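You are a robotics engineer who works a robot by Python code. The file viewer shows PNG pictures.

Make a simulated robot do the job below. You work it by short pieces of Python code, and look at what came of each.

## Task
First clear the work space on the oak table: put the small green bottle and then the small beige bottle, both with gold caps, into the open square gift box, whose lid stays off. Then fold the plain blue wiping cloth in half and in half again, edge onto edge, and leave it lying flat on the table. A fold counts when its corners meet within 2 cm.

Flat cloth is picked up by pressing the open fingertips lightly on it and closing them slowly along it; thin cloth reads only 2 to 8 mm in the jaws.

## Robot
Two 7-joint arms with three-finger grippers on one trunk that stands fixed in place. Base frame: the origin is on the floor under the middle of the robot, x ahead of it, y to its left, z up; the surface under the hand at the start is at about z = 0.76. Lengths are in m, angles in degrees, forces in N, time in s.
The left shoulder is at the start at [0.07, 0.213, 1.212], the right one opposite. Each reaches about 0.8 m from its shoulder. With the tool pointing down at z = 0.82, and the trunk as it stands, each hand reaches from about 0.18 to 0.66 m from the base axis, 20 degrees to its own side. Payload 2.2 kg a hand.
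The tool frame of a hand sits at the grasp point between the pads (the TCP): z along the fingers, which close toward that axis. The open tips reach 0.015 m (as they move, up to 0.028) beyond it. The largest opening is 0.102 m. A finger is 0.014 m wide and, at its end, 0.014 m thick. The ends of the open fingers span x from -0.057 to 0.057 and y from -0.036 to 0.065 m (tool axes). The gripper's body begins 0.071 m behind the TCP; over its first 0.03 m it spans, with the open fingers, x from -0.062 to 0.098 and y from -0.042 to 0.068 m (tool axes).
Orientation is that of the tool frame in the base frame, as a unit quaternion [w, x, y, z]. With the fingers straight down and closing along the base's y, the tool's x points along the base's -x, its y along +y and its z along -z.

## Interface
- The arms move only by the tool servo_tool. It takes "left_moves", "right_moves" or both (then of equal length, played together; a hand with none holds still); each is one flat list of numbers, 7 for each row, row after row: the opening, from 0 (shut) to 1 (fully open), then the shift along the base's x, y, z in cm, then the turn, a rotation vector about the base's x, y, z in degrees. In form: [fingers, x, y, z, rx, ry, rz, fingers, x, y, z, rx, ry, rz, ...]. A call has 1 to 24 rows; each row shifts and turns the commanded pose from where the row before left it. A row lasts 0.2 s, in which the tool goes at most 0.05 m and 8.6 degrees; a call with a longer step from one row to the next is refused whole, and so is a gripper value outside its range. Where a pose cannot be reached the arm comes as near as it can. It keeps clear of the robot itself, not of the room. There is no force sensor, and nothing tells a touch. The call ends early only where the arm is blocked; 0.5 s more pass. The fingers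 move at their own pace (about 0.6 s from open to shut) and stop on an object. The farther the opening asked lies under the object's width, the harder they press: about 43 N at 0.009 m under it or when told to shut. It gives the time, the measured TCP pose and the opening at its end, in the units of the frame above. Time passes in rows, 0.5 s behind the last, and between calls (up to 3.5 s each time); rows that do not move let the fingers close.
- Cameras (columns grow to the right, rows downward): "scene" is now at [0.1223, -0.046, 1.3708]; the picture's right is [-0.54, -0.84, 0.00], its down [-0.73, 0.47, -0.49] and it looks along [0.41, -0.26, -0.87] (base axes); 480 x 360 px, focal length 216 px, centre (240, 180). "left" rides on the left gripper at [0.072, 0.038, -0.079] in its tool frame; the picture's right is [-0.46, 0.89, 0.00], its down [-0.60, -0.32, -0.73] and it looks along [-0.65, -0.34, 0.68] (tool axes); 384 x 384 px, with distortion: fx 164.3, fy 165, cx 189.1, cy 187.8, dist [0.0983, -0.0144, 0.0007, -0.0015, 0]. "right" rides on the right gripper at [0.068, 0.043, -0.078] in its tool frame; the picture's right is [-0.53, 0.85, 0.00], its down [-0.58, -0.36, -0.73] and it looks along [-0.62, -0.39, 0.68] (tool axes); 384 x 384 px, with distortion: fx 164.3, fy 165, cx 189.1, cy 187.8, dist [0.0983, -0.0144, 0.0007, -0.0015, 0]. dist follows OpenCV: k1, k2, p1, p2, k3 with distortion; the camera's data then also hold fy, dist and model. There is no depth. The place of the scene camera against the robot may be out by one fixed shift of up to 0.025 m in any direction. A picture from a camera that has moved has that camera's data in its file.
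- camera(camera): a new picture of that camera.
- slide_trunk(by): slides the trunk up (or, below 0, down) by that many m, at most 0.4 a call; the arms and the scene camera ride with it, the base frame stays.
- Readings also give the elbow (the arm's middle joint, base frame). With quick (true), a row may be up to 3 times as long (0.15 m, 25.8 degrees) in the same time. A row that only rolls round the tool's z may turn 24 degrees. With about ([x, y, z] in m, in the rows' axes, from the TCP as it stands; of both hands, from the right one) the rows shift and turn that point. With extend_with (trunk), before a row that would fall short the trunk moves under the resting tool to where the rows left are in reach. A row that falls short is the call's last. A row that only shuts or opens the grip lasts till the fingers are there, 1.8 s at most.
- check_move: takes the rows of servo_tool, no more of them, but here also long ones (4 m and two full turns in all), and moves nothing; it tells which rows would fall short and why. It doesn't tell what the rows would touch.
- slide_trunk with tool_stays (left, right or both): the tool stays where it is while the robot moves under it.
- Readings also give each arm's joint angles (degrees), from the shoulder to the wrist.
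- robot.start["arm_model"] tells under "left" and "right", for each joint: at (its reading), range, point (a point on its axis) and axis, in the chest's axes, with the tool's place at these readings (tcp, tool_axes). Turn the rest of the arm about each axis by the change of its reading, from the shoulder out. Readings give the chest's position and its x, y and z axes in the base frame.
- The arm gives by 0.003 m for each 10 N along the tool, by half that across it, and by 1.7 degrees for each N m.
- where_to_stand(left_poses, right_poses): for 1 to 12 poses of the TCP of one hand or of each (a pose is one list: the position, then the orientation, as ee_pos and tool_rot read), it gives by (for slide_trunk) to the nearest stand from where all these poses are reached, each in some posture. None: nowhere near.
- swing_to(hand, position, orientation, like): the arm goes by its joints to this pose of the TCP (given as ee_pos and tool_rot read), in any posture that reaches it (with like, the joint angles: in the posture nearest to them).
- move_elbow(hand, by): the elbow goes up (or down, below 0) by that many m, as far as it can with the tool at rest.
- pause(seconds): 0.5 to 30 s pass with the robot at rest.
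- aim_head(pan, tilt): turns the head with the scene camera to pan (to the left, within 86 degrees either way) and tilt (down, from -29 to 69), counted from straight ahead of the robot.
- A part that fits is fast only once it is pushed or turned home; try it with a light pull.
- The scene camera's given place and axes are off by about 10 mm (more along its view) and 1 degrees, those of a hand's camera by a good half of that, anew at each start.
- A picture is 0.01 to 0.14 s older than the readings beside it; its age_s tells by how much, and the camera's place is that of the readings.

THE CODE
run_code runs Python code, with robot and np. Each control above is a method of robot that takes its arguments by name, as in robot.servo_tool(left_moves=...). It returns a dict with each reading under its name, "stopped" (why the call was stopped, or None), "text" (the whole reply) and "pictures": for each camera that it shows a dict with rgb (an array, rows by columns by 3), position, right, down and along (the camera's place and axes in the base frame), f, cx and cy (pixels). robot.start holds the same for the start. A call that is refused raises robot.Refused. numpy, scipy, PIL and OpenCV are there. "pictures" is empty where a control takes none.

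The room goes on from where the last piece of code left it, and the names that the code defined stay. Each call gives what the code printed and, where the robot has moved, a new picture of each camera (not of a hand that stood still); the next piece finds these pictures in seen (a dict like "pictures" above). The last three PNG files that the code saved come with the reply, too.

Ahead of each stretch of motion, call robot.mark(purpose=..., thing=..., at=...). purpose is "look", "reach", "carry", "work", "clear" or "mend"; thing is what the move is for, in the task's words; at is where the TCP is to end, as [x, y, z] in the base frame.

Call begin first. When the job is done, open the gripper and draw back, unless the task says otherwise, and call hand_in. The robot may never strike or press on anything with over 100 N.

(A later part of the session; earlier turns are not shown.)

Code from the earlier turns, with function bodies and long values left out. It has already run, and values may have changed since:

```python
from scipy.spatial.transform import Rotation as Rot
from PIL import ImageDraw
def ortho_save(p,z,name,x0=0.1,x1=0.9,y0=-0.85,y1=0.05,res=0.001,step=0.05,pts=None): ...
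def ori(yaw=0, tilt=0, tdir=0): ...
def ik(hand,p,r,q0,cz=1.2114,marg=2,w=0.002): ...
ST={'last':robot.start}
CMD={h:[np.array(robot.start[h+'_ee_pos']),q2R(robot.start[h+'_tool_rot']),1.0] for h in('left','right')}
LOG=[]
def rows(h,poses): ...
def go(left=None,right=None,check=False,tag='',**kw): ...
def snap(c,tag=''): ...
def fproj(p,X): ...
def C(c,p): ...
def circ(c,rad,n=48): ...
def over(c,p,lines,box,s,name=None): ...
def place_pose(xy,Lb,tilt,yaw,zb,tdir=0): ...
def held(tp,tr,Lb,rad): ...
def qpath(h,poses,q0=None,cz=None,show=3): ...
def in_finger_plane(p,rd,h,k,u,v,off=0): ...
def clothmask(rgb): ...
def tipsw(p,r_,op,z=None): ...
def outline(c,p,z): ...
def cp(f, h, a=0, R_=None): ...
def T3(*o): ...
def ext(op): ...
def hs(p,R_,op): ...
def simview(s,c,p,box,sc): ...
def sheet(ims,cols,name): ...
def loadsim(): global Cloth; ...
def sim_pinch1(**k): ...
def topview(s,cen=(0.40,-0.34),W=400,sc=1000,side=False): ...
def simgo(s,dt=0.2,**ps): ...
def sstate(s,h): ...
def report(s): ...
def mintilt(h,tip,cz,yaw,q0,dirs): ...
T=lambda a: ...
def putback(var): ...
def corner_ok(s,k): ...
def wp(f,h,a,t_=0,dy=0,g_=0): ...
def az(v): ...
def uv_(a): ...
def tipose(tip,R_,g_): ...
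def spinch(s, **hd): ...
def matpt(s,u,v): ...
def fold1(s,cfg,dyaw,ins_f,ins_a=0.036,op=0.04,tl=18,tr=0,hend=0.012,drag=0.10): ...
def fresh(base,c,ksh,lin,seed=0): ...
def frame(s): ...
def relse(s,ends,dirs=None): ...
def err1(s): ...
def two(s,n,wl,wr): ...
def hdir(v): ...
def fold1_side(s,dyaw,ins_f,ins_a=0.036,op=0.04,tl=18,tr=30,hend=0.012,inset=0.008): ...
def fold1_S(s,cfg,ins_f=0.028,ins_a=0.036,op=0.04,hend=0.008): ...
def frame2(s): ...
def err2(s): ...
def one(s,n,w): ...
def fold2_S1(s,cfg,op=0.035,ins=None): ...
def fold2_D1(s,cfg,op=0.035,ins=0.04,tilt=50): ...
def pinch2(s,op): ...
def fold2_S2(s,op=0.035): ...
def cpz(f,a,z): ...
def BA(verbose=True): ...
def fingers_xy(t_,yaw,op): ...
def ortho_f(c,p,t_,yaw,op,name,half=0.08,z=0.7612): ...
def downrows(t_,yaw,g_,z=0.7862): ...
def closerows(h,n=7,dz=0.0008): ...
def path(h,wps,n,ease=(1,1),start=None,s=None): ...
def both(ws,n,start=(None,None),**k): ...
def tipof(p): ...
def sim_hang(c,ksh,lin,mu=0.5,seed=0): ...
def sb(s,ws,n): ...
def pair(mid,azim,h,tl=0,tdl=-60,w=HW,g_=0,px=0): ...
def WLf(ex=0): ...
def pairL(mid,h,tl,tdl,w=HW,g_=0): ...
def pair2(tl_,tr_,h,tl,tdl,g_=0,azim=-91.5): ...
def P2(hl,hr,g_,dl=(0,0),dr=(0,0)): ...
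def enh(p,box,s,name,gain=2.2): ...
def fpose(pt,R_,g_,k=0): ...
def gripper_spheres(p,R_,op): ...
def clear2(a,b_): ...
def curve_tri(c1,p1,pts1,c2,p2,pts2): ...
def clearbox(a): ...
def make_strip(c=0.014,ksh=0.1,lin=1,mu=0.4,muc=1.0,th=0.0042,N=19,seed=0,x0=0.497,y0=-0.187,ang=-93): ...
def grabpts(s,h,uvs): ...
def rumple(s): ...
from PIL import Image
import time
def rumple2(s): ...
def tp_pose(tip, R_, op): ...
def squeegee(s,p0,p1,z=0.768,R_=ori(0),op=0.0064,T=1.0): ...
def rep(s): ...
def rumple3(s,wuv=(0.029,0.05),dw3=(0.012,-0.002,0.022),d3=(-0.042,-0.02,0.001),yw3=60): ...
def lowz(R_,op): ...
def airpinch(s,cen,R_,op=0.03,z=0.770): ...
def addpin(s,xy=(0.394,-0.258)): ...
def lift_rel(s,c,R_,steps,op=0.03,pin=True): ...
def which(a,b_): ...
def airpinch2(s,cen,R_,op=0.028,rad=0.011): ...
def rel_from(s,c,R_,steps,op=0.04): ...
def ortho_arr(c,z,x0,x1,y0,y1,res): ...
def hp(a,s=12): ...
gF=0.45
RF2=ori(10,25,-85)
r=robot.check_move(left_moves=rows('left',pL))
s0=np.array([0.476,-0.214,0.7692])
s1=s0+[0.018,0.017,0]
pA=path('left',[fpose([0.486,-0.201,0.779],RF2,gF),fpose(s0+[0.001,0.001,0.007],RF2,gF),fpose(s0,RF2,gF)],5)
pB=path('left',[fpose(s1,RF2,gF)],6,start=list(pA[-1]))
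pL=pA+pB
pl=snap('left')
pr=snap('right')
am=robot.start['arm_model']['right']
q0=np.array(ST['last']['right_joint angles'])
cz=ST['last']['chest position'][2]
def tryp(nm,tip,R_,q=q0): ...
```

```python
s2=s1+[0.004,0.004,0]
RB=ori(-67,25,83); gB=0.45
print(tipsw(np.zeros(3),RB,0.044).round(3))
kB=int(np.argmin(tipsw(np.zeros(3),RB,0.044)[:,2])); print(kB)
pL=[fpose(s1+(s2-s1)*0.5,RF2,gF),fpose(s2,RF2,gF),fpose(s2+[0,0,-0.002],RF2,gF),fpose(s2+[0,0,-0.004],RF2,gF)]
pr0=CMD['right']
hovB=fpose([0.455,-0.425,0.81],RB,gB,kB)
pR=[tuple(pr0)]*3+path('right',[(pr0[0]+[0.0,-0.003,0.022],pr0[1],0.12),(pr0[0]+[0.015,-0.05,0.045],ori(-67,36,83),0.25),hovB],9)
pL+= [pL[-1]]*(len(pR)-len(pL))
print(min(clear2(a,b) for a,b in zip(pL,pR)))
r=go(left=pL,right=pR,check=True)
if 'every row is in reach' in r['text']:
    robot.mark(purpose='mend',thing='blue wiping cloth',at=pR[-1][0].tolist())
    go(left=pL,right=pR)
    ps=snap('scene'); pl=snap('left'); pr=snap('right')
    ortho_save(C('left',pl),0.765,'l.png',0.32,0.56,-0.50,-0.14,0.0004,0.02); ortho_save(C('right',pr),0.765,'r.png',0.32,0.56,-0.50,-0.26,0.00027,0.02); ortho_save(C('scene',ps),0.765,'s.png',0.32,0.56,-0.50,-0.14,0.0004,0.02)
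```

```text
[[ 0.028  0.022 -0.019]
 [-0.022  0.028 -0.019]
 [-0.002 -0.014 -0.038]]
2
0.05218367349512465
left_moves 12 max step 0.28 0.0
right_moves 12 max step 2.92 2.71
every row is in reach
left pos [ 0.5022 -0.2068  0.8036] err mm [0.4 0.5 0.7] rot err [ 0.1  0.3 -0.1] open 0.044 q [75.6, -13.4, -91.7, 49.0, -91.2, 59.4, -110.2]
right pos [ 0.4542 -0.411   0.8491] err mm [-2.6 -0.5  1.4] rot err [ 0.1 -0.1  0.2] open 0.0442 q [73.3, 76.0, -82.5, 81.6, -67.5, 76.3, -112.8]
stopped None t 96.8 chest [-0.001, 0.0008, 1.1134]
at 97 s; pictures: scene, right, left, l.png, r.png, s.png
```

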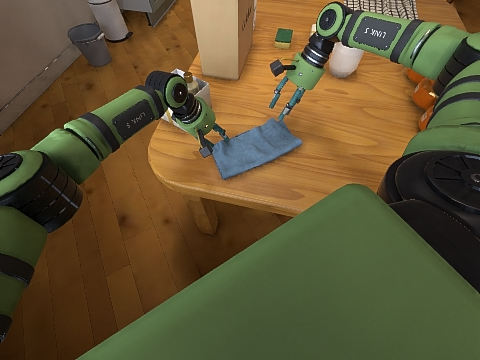

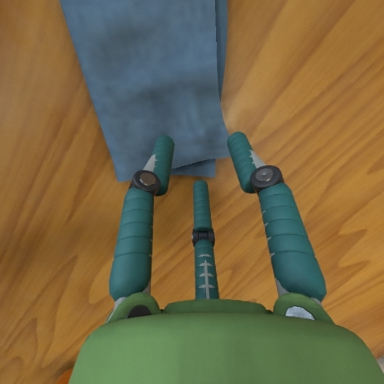

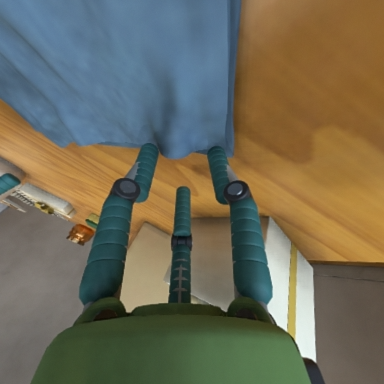

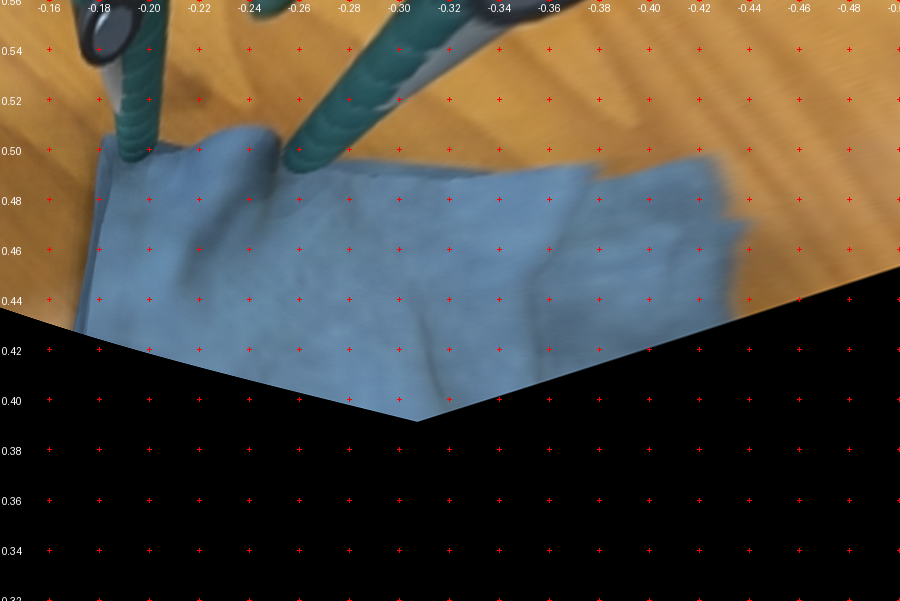

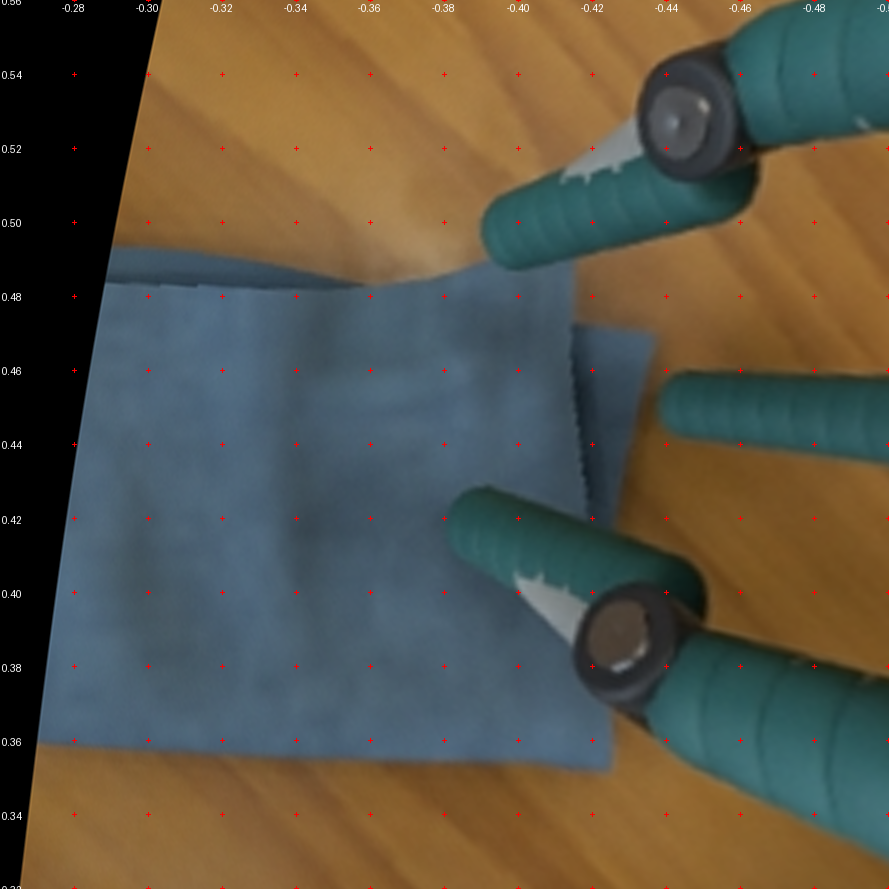

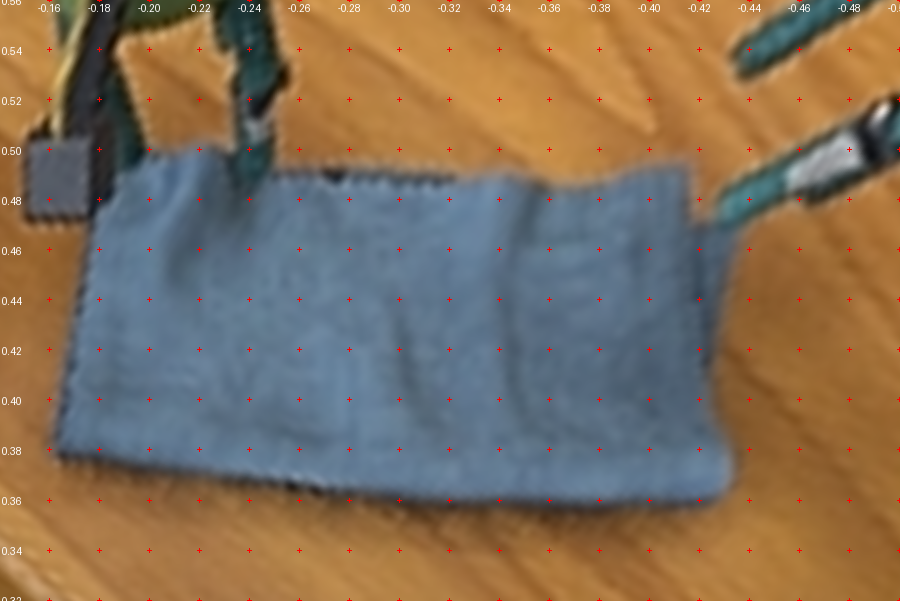

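```python
b0=np.array([0.457,-0.401,0.7700])
pR=path('right',[fpose(b0+[0,-0.003,0.012],RB,gB,kB),fpose(b0,RB,gB,kB)],5)
robot.mark(purpose='mend',thing='blue wiping cloth',at=pR[-1][0].tolist())
r=go(right=pR)
def mtips(h):
    r=ST['last']; return tipsw(r[h+'_ee_pos'],Rot.from_quat(np.roll(r[h+'_tool_rot'],-1)),r[h+'_opening'])
print(mtips('right').round(4),mtips('left').round(4))
pr=snap('right'); enh(pr,(90,90,290,230),5,'r.png')
```

```text
right pos [ 0.4573 -0.3869  0.8088] err mm [-1.5 -0.4  1.1] rot err [-0.  -0.2  0.4] open 0.0442 q [68.8, 73.4, -83.9, 82.8, -68.6, 69.5, -111.5]
stopped None t 98.2 chest [-0.001, 0.0008, 1.1134]
[[ 0.4853 -0.365   0.7896]
 [ 0.4352 -0.3591  0.7895]
 [ 0.4557 -0.4014  0.7711]] [[ 0.4982 -0.1926  0.7661]
 [ 0.4807 -0.2356  0.7853]
 [ 0.5302 -0.2274  0.7832]]
at 98 s; pictures: scene, right, r.png
```

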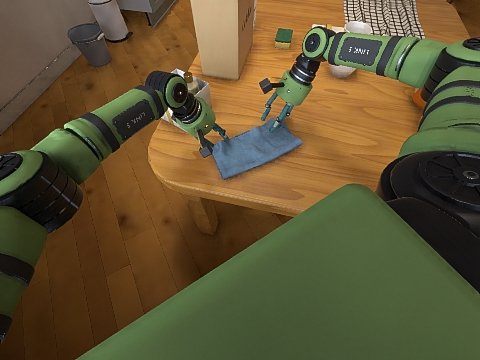

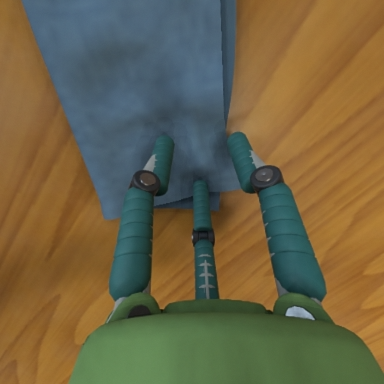

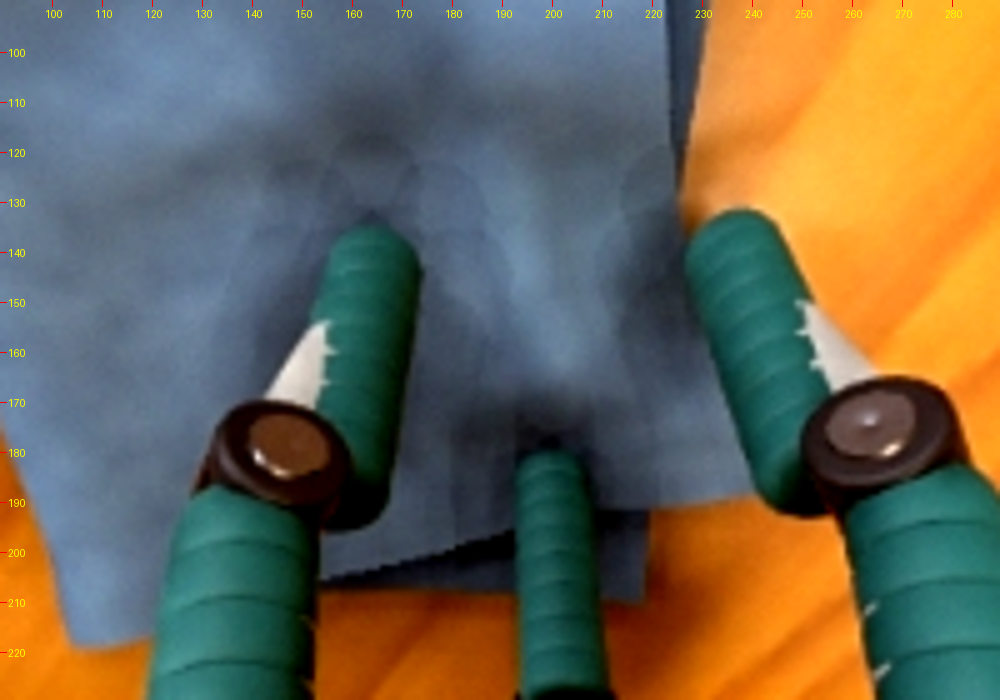

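```python
b1=np.array([0.457,-0.401,0.7673]); b2=b1+[-0.021,-0.021,0]
pR=[fpose(b1+[0,0,0.001],RB,gB,kB)]
pR+=path('right',[fpose(b2,RB,gB,kB)],6,start=list(fpose(b1,RB,gB,kB)))
robot.mark(purpose='mend',thing='blue wiping cloth',at=pR[-1][0].tolist())
r=go(right=pR); print(mtips('right').round(4))
ps=snap('scene'); pl=snap('left'); pr=snap('right')
ortho_save(C('left',pl),0.765,'l.png',0.32,0.56,-0.50,-0.14,0.0004,0.02); ortho_save(C('right',pr),0.765,'r.png',0.32,0.56,-0.50,-0.26,0.00027,0.02); ortho_save(C('scene',ps),0.765,'s.png',0.32,0.56,-0.50,-0.14,0.0004,0.02)
```

```text
right pos [ 0.4357 -0.408   0.8061] err mm [-2.1 -0.5  1.1] rot err [ 0.  -0.3  0.3] open 0.0441 q [67.1, 77.4, -83.7, 84.0, -67.2, 69.2, -115.0]
stopped None t 100.2 chest [-0.001, 0.0009, 1.1134]
[[ 0.4637 -0.3861  0.787 ]
 [ 0.4137 -0.3802  0.7867]
 [ 0.4342 -0.4224  0.7684]]
at 100 s; pictures: scene, right, l.png, r.png, s.png
```

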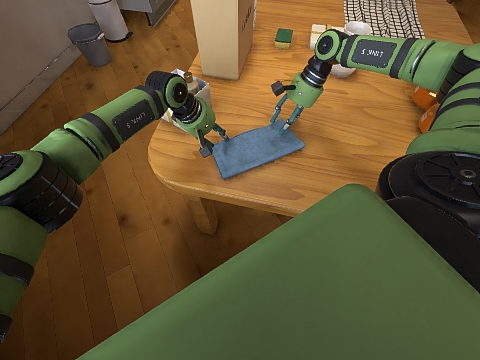

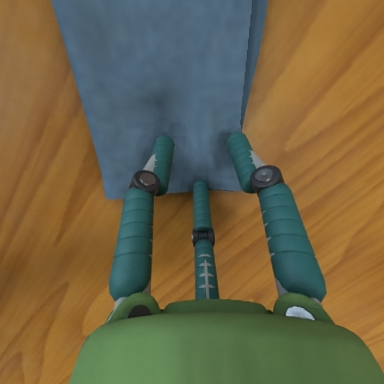

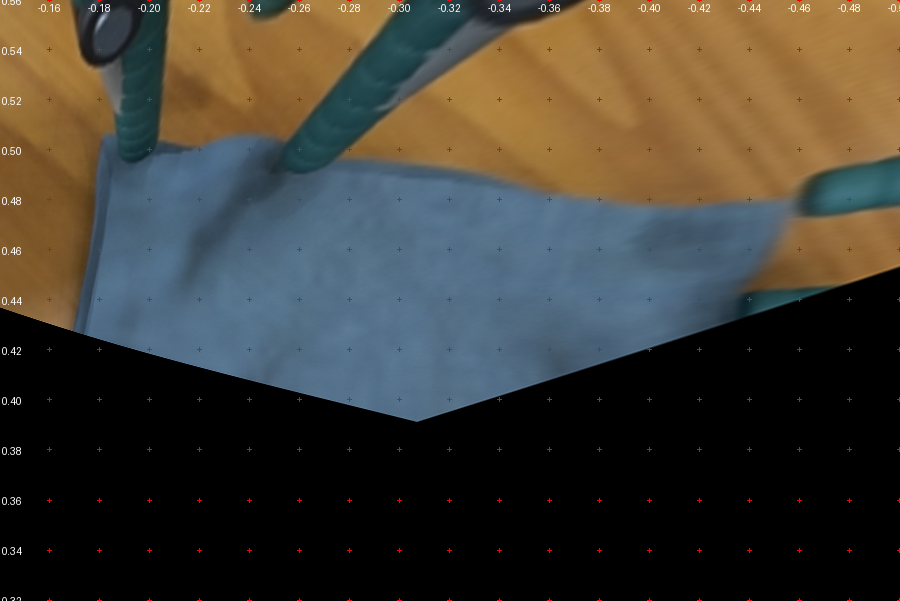

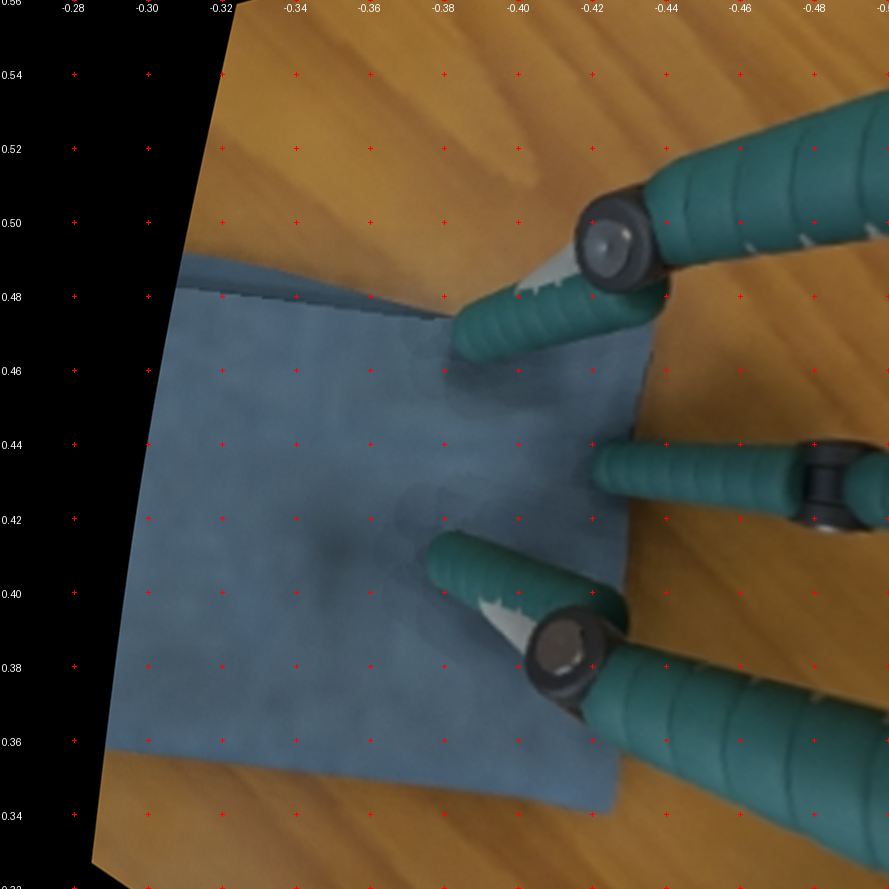

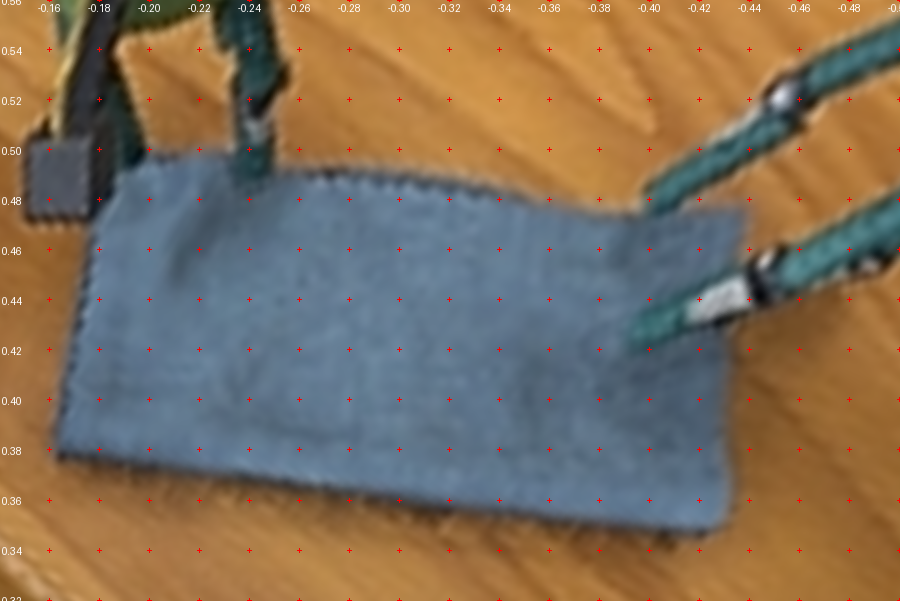

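```python
t0=time.time()
SS={}
for k in [(0.008,0.05,1,0.9),(0.010,0.05,0,0.9)]:
    s=make_strip(c=k[0],ksh=k[1],lin=k[2],muc=k[3],mu=0.5,x0=0.503,y0=-0.18,ang=-97); s.damp=8; SS[k]=s
def f2(s,op=0.035,third='off',t0_=0,t1_=50,ins=0.045,zend=0.025,off=0.0,edge=0.008,H=0.11,n=15,wps=None):
    s=s.copy(); s.hands={}; s.att={}; nl,nc,fl,fc=frame2(s); g_=hdir(fl+fc-nl-nc); w_=hdir(nl-nc); O=(nl+nc)/2+w_*off; O[2]=0.7645; rr=op/2+0.007
    y0=az(-g_)-90 if third=='off' else az(g_)-90
    R0_=ori(y0,t0_,az(g_))
    # centre such that the two edge fingers sit 'edge' inside the edge, at cloth height
    def cen(op_,d):
        t=tipsw(np.zeros(3),R0_,op_); m=t[1:].mean(0)-t.mean(0); return O+g_*d-m
    s.hands['right']=hs(tipose(cen(op,edge),R0_,0)[0],R0_,op); s.attach('right',fingers=(1,2),zt=0.02)
    for a in(0.05,0.15,0.35,0.65,1):
        o=op+(0.0064-op)*a; s.run(0.15,right=hs(tipose(cen(o,edge),R0_,0)[0],R0_,o))
    c0=cen(0.0064,edge); d0=(c0-O)@g_
    mk=lambda lst:[tipose(O+g_*ff+[0,0,hh],ori(y0,-t0_+(t0_+t1_)*k,az(-g_)),0) for ff,hh,k in lst]
    w=mk(wps or [(d0+0.005,0.03,0.1),(0.07,H*0.77,0.4),(0.13,H,0.8),(0.19,H*0.73,1),(0.26-ins,zend,1)]); one(s,n,w); s2=s.copy()
    relse(s,{'right':w[-1]},{'right':g_*0.8}); return s2,s
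ims=[]
for k in SS:
    for kw in [dict(),dict(third='on',t0_=35),dict(t1_=0,ins=0.03)]:
        m,e=f2(SS[k],**kw); print(k,kw,err2(e),round(time.time()-t0)); ims+=[topview(x,cen=(0.42,-0.37),W=300,sc=1400) for x in(m,e)]
sheet(ims,4,'s.png')
```

```text
(0.008, 0.05, 1, 0.9) {} maxcorner 0.056 crease ends 0.026 AB 0.018 AD 0.052 BC 0.004 maxh 0.032 15
(0.008, 0.05, 1, 0.9) {'third': 'on', 't0_': 35} maxcorner 0.060 crease ends 0.036 AB 0.053 AD 0.010 BC 0.005 maxh 0.035 27
(0.008, 0.05, 1, 0.9) {'t1_': 0, 'ins': 0.03} maxcorner 0.040 crease ends 0.082 AB 0.035 AD 0.007 BC 0.004 maxh 0.040 38
(0.01, 0.05, 0, 0.9) {} maxcorner 0.053 crease ends 0.060 AB 0.036 AD 0.022 BC 0.005 maxh 0.034 51
(0.01, 0.05, 0, 0.9) {'third': 'on', 't0_': 35} maxcorner 0.032 crease ends 0.032 AB 0.011 AD 0.026 BC 0.005 maxh 0.030 64
(0.01, 0.05, 0, 0.9) {'t1_': 0, 'ins': 0.03} maxcorner 0.041 crease ends 0.065 AB 0.035 AD 0.009 BC 0.004 maxh 0.038 77
at 100 s; pictures: s.png
```

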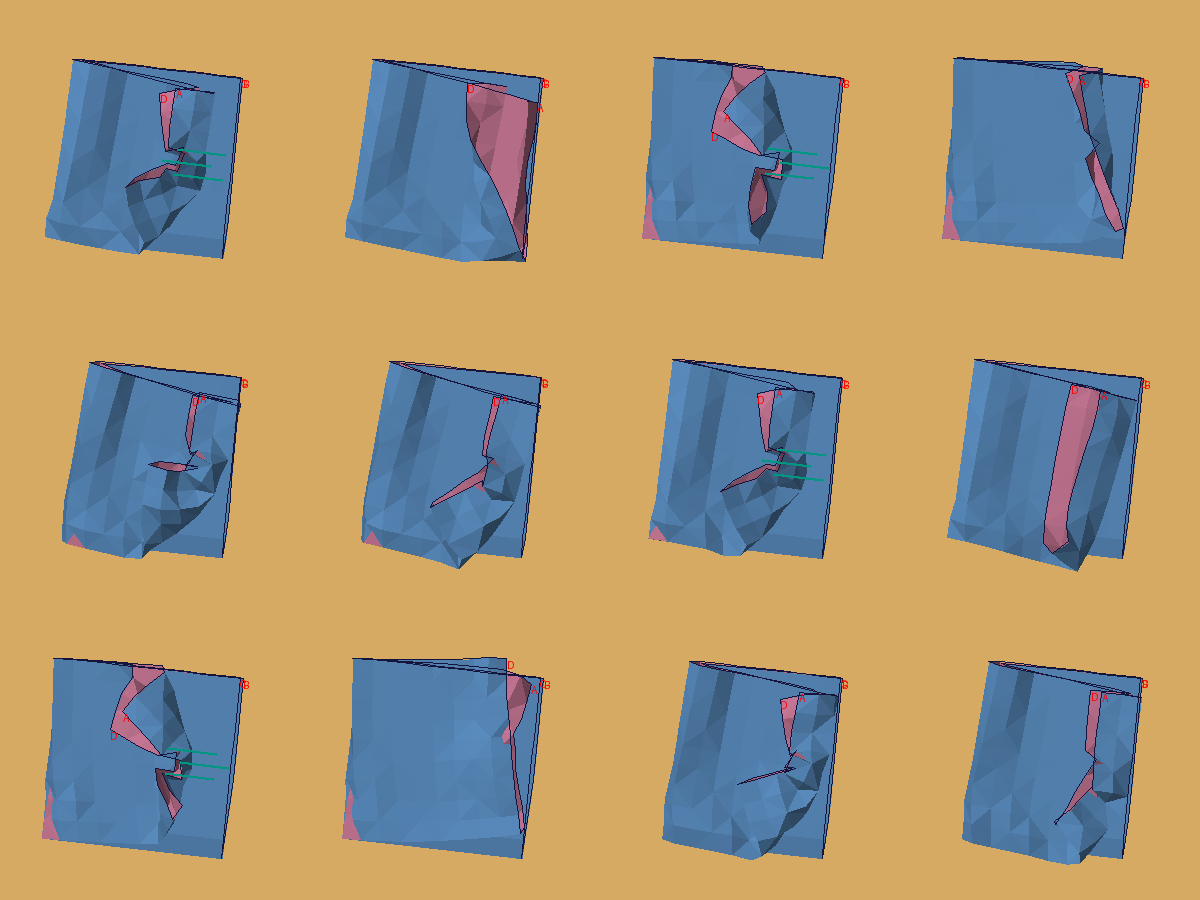

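```python
import multiprocessing as mp, pickle
def f3(s,cfg=1,d=0.03,op=0.035,t0_=0,t1_=55,ins=0.02,zend=0.025,off=0.0,H=0.11,n=15,wps=None,rel=0.8):
    # cfg1: one finger on the cloth, two outside; cfg2: two on the cloth, one outside
    s=s.copy(); s.hands={}; s.att={}; nl,nc,fl,fc=frame2(s); g_=hdir(fl+fc-nl-nc); w_=hdir(nl-nc); O=(nl+nc)/2+w_*off; O[2]=0.7645
    y0=az(g_)-90 if cfg==1 else az(-g_)-90
    inner=[0] if cfg==1 else [1,2]; outer=[k for k in range(3) if k not in inner]
    R0_=ori(y0,t0_,az(g_))
    def cen(op_,dd,which):
        t=tipsw(np.zeros(3),R0_,op_); m=t[which].mean(0)-t.mean(0); return O+g_*dd-m
    cs=cen(op,d,inner); ce=cen(0.0064,-0.004,outer); ce[2]=cen(0.0064,0,inner)[2]
    s.hands['right']=hs(tipose(cs,R0_,0)[0],R0_,op); s.attach('right',fingers=tuple(inner),zt=0.02,ridge=False)
    # edge points held by friction against the outer fingers, ridge helper lifts the middle
    UV=s.Sm@s.uv*s.L; X=s.Sm@s.x
    def near(P):
        dd=np.linalg.norm((X-P)[:,:2],axis=1); a=np.where(UV[:,1]<0.13,dd,9).argmin(); b=np.where(UV[:,1]>0.13,dd,9).argmin(); return [UV[a],UV[b]]
    s.hands['e']=hs(O+[0,0,0.5],ori(0),0.01); grabpts(s,'e',near(O))
    s.hands['m']=hs(O+[0,0,0.5],ori(0),0.01); grabpts(s,'m',near(O+g_*d/2))
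    te=tipsw(tipose(ce,R0_,0)[0],R0_,0.0064)[inner].mean(0); de=(te-O)@g_
    for a in(0.05,0.15,0.35,0.65,1):
        o=op+(0.0064-op)*a; dn=d+(de-d)*a; hh=np.sqrt(max((d/2)**2-(dn/2)**2,0))*0.85
        s.run(0.15,right=hs(tipose(cs+(ce-cs)*a,R0_,0)[0],R0_,o),m=hs(O+[0,0,0.5+hh]+g_*(dn-d)/2,ori(0),0.01))
    uvs=near(O)+near(O+g_*d/2)+near(O+g_*d)
    for h in'em': s.release(h); s.hands.pop(h)
    grabpts(s,'right',uvs); d0=(ce-O)@g_
    mk=lambda lst:[tipose(O+g_*ff+[0,0,hh],ori(y0,-t0_+(t0_+t1_)*k,az(-g_)),0) for ff,hh,k in lst]
    w=mk(wps or [(d0+0.005,0.03,0.1),(0.07,H*0.77,0.4),(0.13,H,0.8),(0.2,H*0.73,1),(0.26-ins,zend,1)]); one(s,n,w); s2=s.copy()
    relse(s,{'right':w[-1]},{'right':g_*rel}); return s2,s
def _job(a):
    fn,k,kw=a; m,e=globals()[fn](SS[k],**kw); return m.x,m.hands,e.x
def batch(jobs,name='s.png',cols=4,W=300):
    t0=time.time(); out=[None]*len(jobs)
    def worker(ids,q): q.put([(i,_job(jobs[i])) for i in ids])
    ctx=mp.get_context('fork'); q=ctx.Queue(); P=[ctx.Process(target=worker,args=(list(range(j,len(jobs),2)),q)) for j in range(2)]
    [p.start() for p in P]
    for _ in P:
        for i,v in q.get(): out[i]=v
    [p.join() for p in P]; ims=[]; res=[]
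    for (fn,k,kw),(mx,mh,ex) in zip(jobs,out):
        m=SS[k].copy(); m.x=mx; m.hands=mh; e=SS[k].copy(); e.x=ex; e.hands={}; res.append((m,e))
        print(k[0],kw,err2(e)); ims+=[topview(x,cen=(0.42,-0.37),W=W,sc=1400*W/300) for x in(m,e)]
    sheet(ims,cols,name); print(round(time.time()-t0)); return res
KS=list(SS)
res=batch([('f3',k,kw) for kw in [dict(cfg=1),dict(cfg=2),dict(cfg=1,d=0.04,ins=0.025),dict(cfg=2,d=0.022)] for k in KS])
```

```text
0.008 {'cfg': 1} maxcorner 0.019 crease ends 0.042 AB 0.016 AD 0.007 BC 0.006 maxh 0.041
0.01 {'cfg': 1} maxcorner 0.020 crease ends 0.042 AB 0.017 AD 0.007 BC 0.006 maxh 0.041
0.008 {'cfg': 2} maxcorner 0.051 crease ends 0.042 AB 0.035 AD 0.051 BC 0.004 maxh 0.038
0.01 {'cfg': 2} maxcorner 0.028 crease ends 0.038 AB 0.022 AD 0.025 BC 0.004 maxh 0.036
0.008 {'cfg': 1, 'd': 0.04, 'ins': 0.025} maxcorner 0.021 crease ends 0.042 AB 0.016 AD 0.021 BC 0.005 maxh 0.037
0.01 {'cfg': 1, 'd': 0.04, 'ins': 0.025} maxcorner 0.022 crease ends 0.038 AB 0.016 AD 0.022 BC 0.005 maxh 0.036
0.008 {'cfg': 2, 'd': 0.022} maxcorner 0.035 crease ends 0.066 AB 0.028 AD 0.012 BC 0.004 maxh 0.047
0.01 {'cfg': 2, 'd': 0.022} maxcorner 0.041 crease ends 0.065 AB 0.022 AD 0.030 BC 0.005 maxh 0.049
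47
at 100 s; pictures: s.png
```

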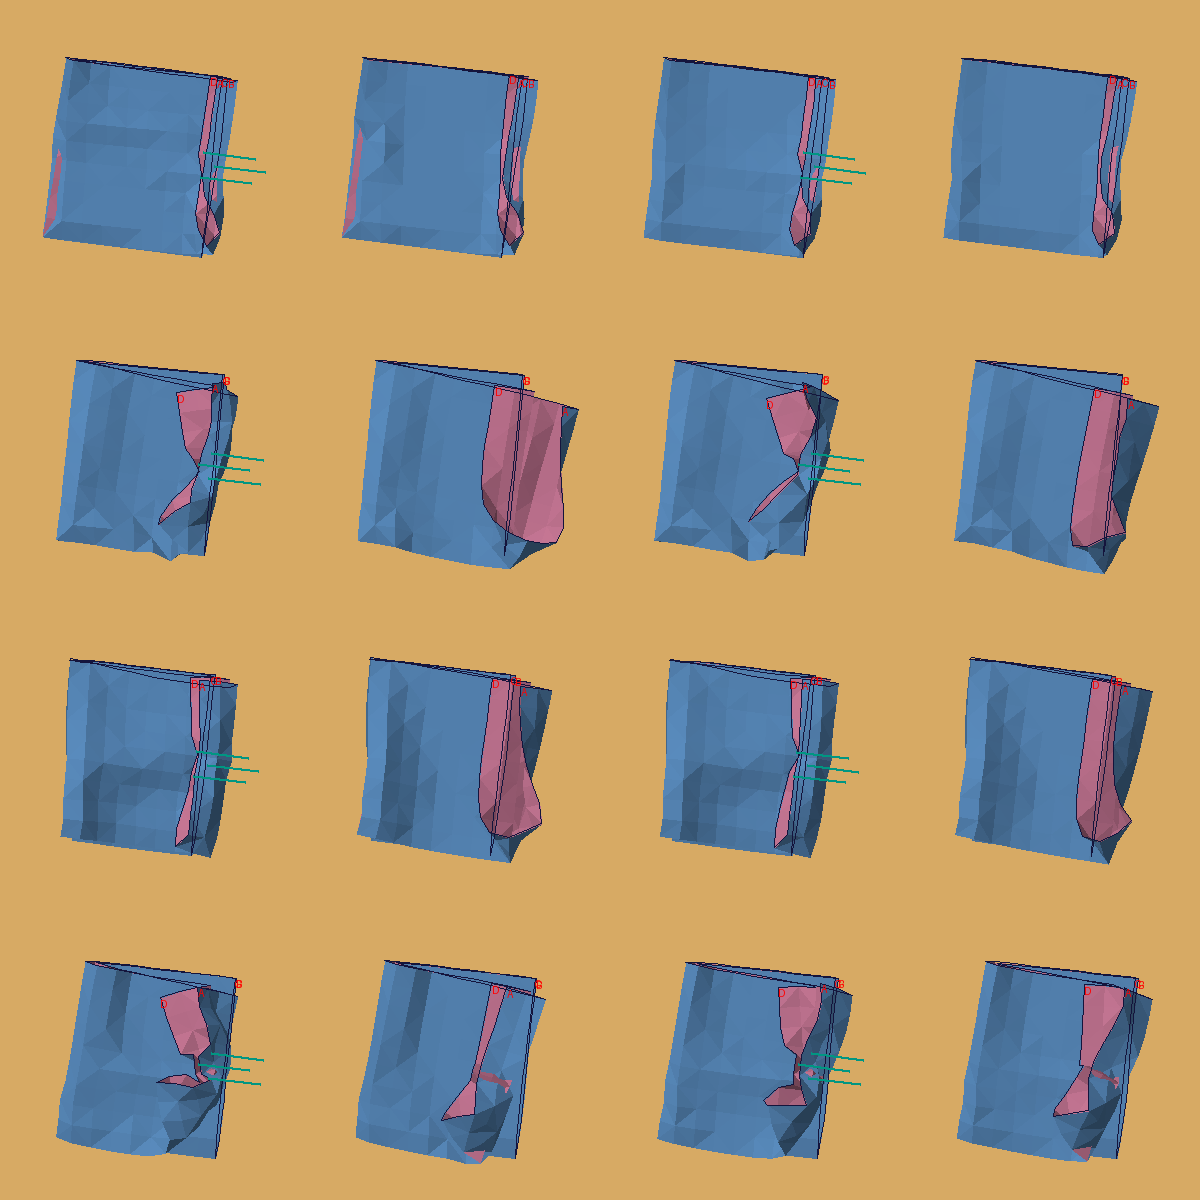

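```python
ims=[];seen_=set()
for i,(c,p,r,tag) in enumerate(LOG):
    if 28<r['time']<71 and c in('right',) and (c,r['time']) not in seen_:
        seen_.add((c,r['time'])); Rr_=Rot.from_quat(np.roll(r['right_tool_rot'],-1)); tr=tipsw(r['right_ee_pos'],Rr_,r['right_opening'])
        print(i,r['time'],tr.mean(0).round(3),r['right_opening'])
        im=Image.fromarray(p['rgb']).crop((70,10,320,260)).resize((330,330),Image.LANCZOS); ImageDraw.Draw(im).text((4,4),str(i)+' t=%.1f'%r['time'],fill=(255,255,0)); ims.append(im)
sheet(ims,4,'s.png')
ims=[];seen_=set()
for i,(c,p,r,tag) in enumerate(LOG):
    if 28<r['time']<71 and c in('scene',) and (c,r['time']) not in seen_:
        seen_.add((c,r['time']))
        im=Image.fromarray(p['rgb']).crop((180,60,345,225)).resize((330,330),Image.LANCZOS); ImageDraw.Draw(im).text((4,4),str(i)+' t=%.1f'%r['time'],fill=(255,255,0)); ims.append(im)
sheet(ims,4,'l.png')
```

```text
23 29.0 [ 0.461 -0.299  0.761] 0.0535
25 31.2 [ 0.456 -0.301  0.762] 0.0064
27 33.1 [ 0.406 -0.344  0.847] 0.0064
30 35.4 [ 0.437 -0.318  0.775] 0.0059
32 37.3 [ 0.474 -0.255  0.77 ] 0.0059
34 40.8 [ 0.534 -0.289  0.823] 0.0405
36 45.9 [ 0.559 -0.306  0.808] 0.0409
39 47.1 [ 0.555 -0.302  0.762] 0.0409
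41 54.9 [ 0.555 -0.3    0.762] 0.0066
44 56.4 [ 0.551 -0.31   0.816] 0.0057
47 59.1 [ 0.505 -0.388  0.991] 0.0058
52 65.7 [ 0.327 -0.409  0.839] 0.0058
55 68.0 [ 0.426 -0.412  0.773] 0.0058
58 70.6 [ 0.435 -0.411  0.833] 0.0405
at 100 s; pictures: s.png, l.png
```

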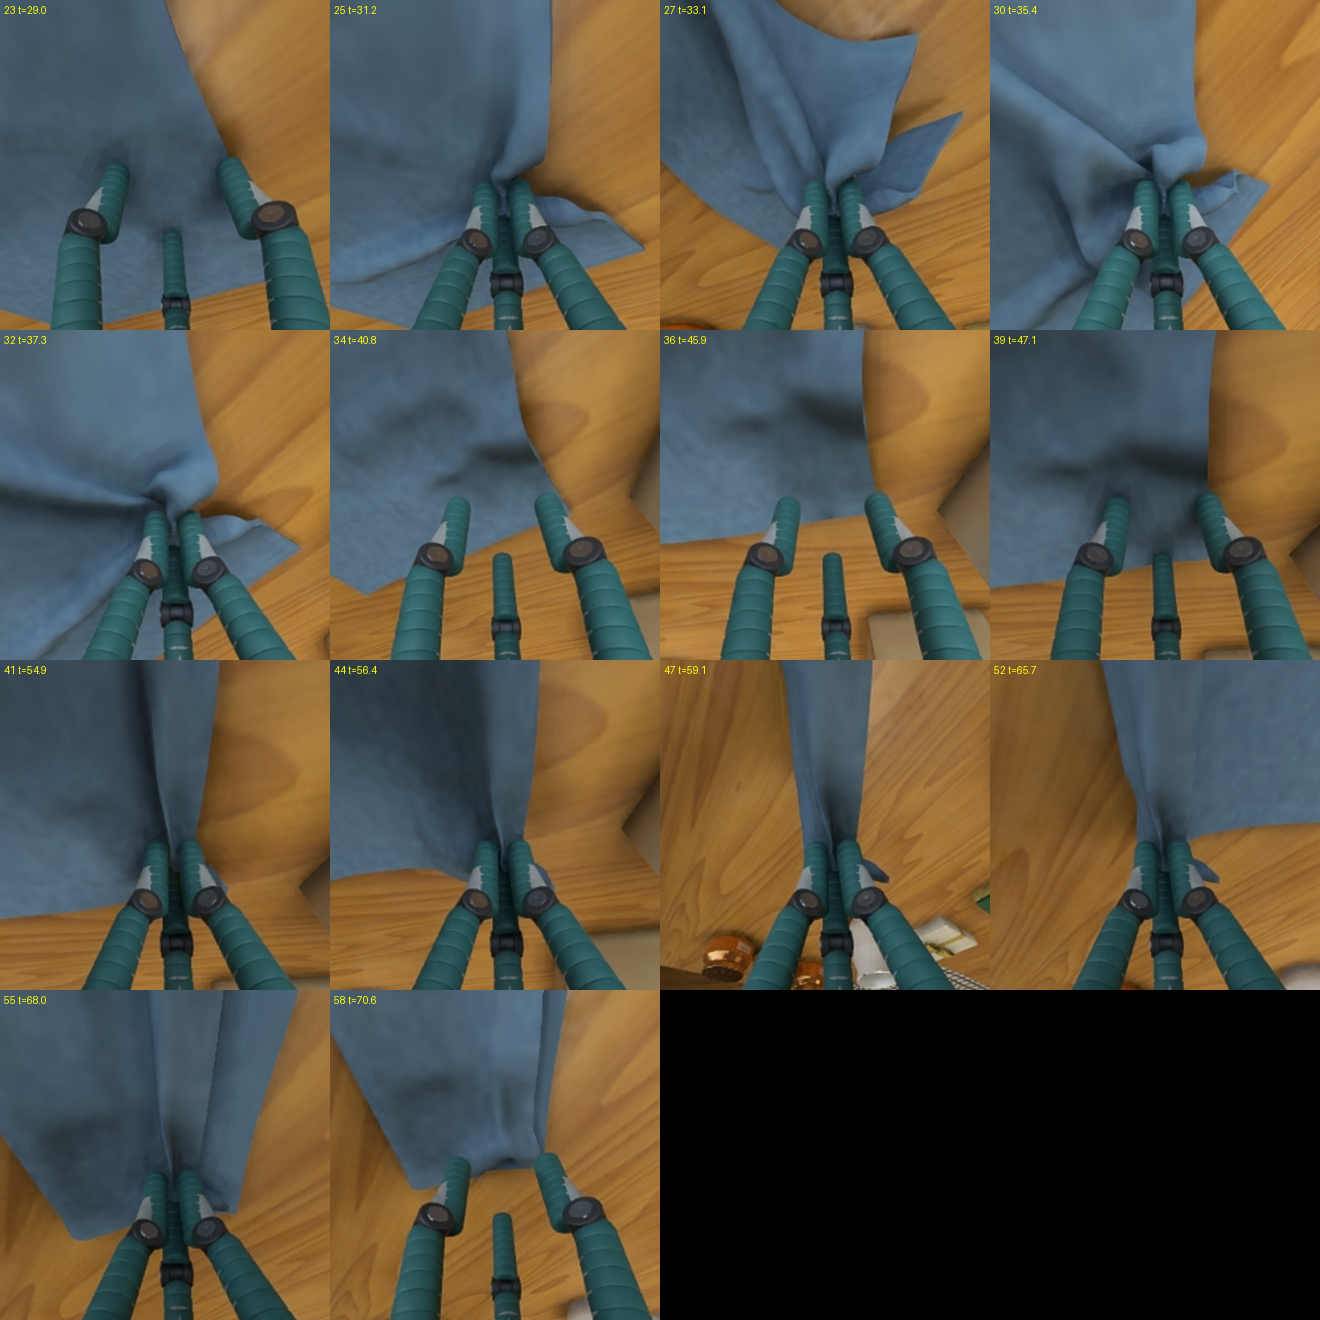

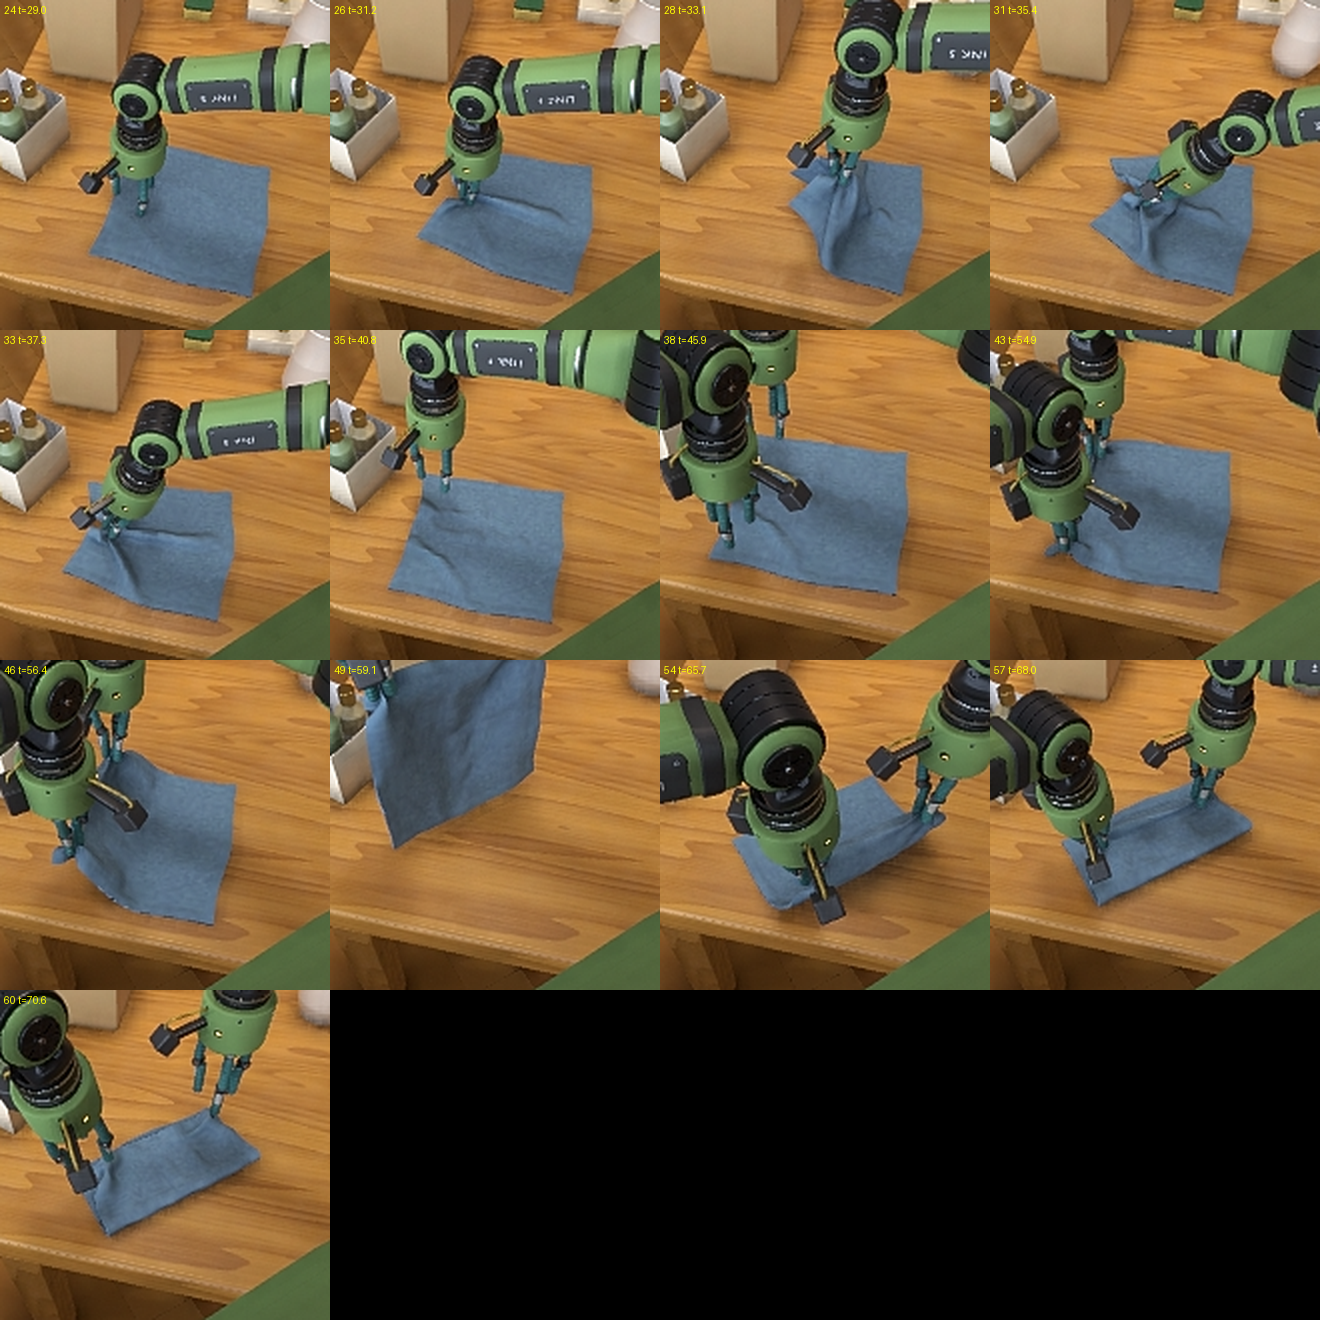

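```python
def carry4(s,d=0.03,t1_=25,ins=0.04,zend=0.022,H=0.11,n=15,t0_=12):
    s=s.copy(); s.hands={}; s.att={}; nl,nc,fl,fc=frame2(s); g_=hdir(fl+fc-nl-nc); O=(nl+nc)/2; O[2]=0.7645
    y0=az(g_)-90; inner=[0]; outer=[1,2]; op=0.034; R0_=ori(y0,t0_,az(g_))
    def cen(op_,dd,which):
        t=tipsw(np.zeros(3),R0_,op_); m=t[which].mean(0)-t.mean(0); return O+g_*dd-m
    cs=cen(op,d,inner); ce=cen(0.0064,-0.004,outer); ce[2]=cen(0.0064,0,inner)[2]
    s.hands['right']=hs(tipose(cs,R0_,0)[0],R0_,op); s.attach('right',fingers=(0,),zt=0.02,ridge=False)
    UV=s.Sm@s.uv*s.L; X=s.Sm@s.x
    def near(P):
        dd=np.linalg.norm((X-P)[:,:2],axis=1); a=np.where(UV[:,1]<0.13,dd,9).argmin(); b=np.where(UV[:,1]>0.13,dd,9).argmin(); return [UV[a],UV[b]]
    s.hands['e']=hs(O+[0,0,0.5],ori(0),0.01); grabpts(s,'e',near(O))
    s.hands['m']=hs(O+[0,0,0.5],ori(0),0.01); grabpts(s,'m',near(O+g_*d/2))
    te=tipsw(tipose(ce,R0_,0)[0],R0_,0.0064)[inner].mean(0); de=(te-O)@g_
    for a in(0.05,0.15,0.35,0.65,1):
        o=op+(0.0064-op)*a; dn=d+(de-d)*a; hh=np.sqrt(max((d/2)**2-(dn/2)**2,0))*0.85
        s.run(0.15,right=hs(tipose(cs+(ce-cs)*a,R0_,0)[0],R0_,o),m=hs(O+[0,0,0.5+hh]+g_*(dn-d)/2,ori(0),0.01))
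    uvs=near(O)+near(O+g_*d/2)+near(O+g_*d)
    for h in'em': s.release(h); s.hands.pop(h)
    grabpts(s,'right',uvs); d0=(ce-O)@g_
    mk=lambda lst:[tipose(O+g_*ff+[0,0,hh],ori(y0,-t0_+(t0_+t1_)*k,az(-g_)),0) for ff,hh,k in lst]
    w=mk([(d0+0.008,0.03,0.1),(0.07,H*0.8,0.4),(0.13,H,0.8),(0.19,H*0.7,1),(0.26-ins,zend,1)]); one(s,n,w)
    return s,O,g_,y0
def f4(s,zs=0.777,sweep=0.05,opS=0.07,tS=-8,t1_=25,**kw):
    s,O,g_,y0=carry4(s,t1_=t1_,**kw); m=s.copy(); s.release('right')
    r0=s.tips(s.hands['right'])[1:].mean(0)
    def rear(pt,R_,op):
        t=tipsw(np.zeros(3),R_,op); return hs(pt-t[1:].mean(0),R_,op)
    pz=r0.copy(); pz[2]=zs
    s.run(0.4,right=rear((r0+pz)/2-g_*0.003,ori(y0,(t1_+tS)/2,az(-g_)),0.025))
    s.run(0.4,right=rear(pz-g_*0.003,ori(y0,tS,az(-g_)),0.04))
    s.run(0.8,right=rear(pz+g_*sweep,ori(y0,tS,az(-g_)),opS))
    s.run(0.3,right=rear(pz+g_*(sweep+0.01)+[0,0,0.03],ori(y0,tS,az(-g_)),opS)); s.hands={}; s.run(0.4)
    return m,s
res=batch([('f4',k,kw) for kw in [dict(t1_=0,ins=0.035),dict(t1_=25),dict(t1_=50),dict(t1_=25,d=0.04,ins=0.05)] for k in KS])
```

```text
0.008 {'t1_': 0, 'ins': 0.035} maxcorner 0.040 crease ends 0.039 AB 0.033 AD 0.037 BC 0.007 maxh 0.036
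0.01 {'t1_': 0, 'ins': 0.035} maxcorner 0.028 crease ends 0.045 AB 0.023 AD 0.021 BC 0.006 maxh 0.043
0.008 {'t1_': 25} maxcorner 0.022 crease ends 0.041 AB 0.018 AD 0.014 BC 0.006 maxh 0.035
0.01 {'t1_': 25} maxcorner 0.042 crease ends 0.034 AB 0.033 AD 0.042 BC 0.006 maxh 0.030
0.008 {'t1_': 50} maxcorner 0.043 crease ends 0.026 AB 0.039 AD 0.024 BC 0.006 maxh 0.034
0.01 {'t1_': 50} maxcorner 0.029 crease ends 0.027 AB 0.025 AD 0.017 BC 0.005 maxh 0.028
0.008 {'t1_': 25, 'd': 0.04, 'ins': 0.05} maxcorner 0.048 crease ends 0.033 AB 0.035 AD 0.048 BC 0.004 maxh 0.032
0.01 {'t1_': 25, 'd': 0.04, 'ins': 0.05} maxcorner 0.031 crease ends 0.044 AB 0.029 AD 0.025 BC 0.005 maxh 0.034
94
at 100 s; pictures: s.png
```

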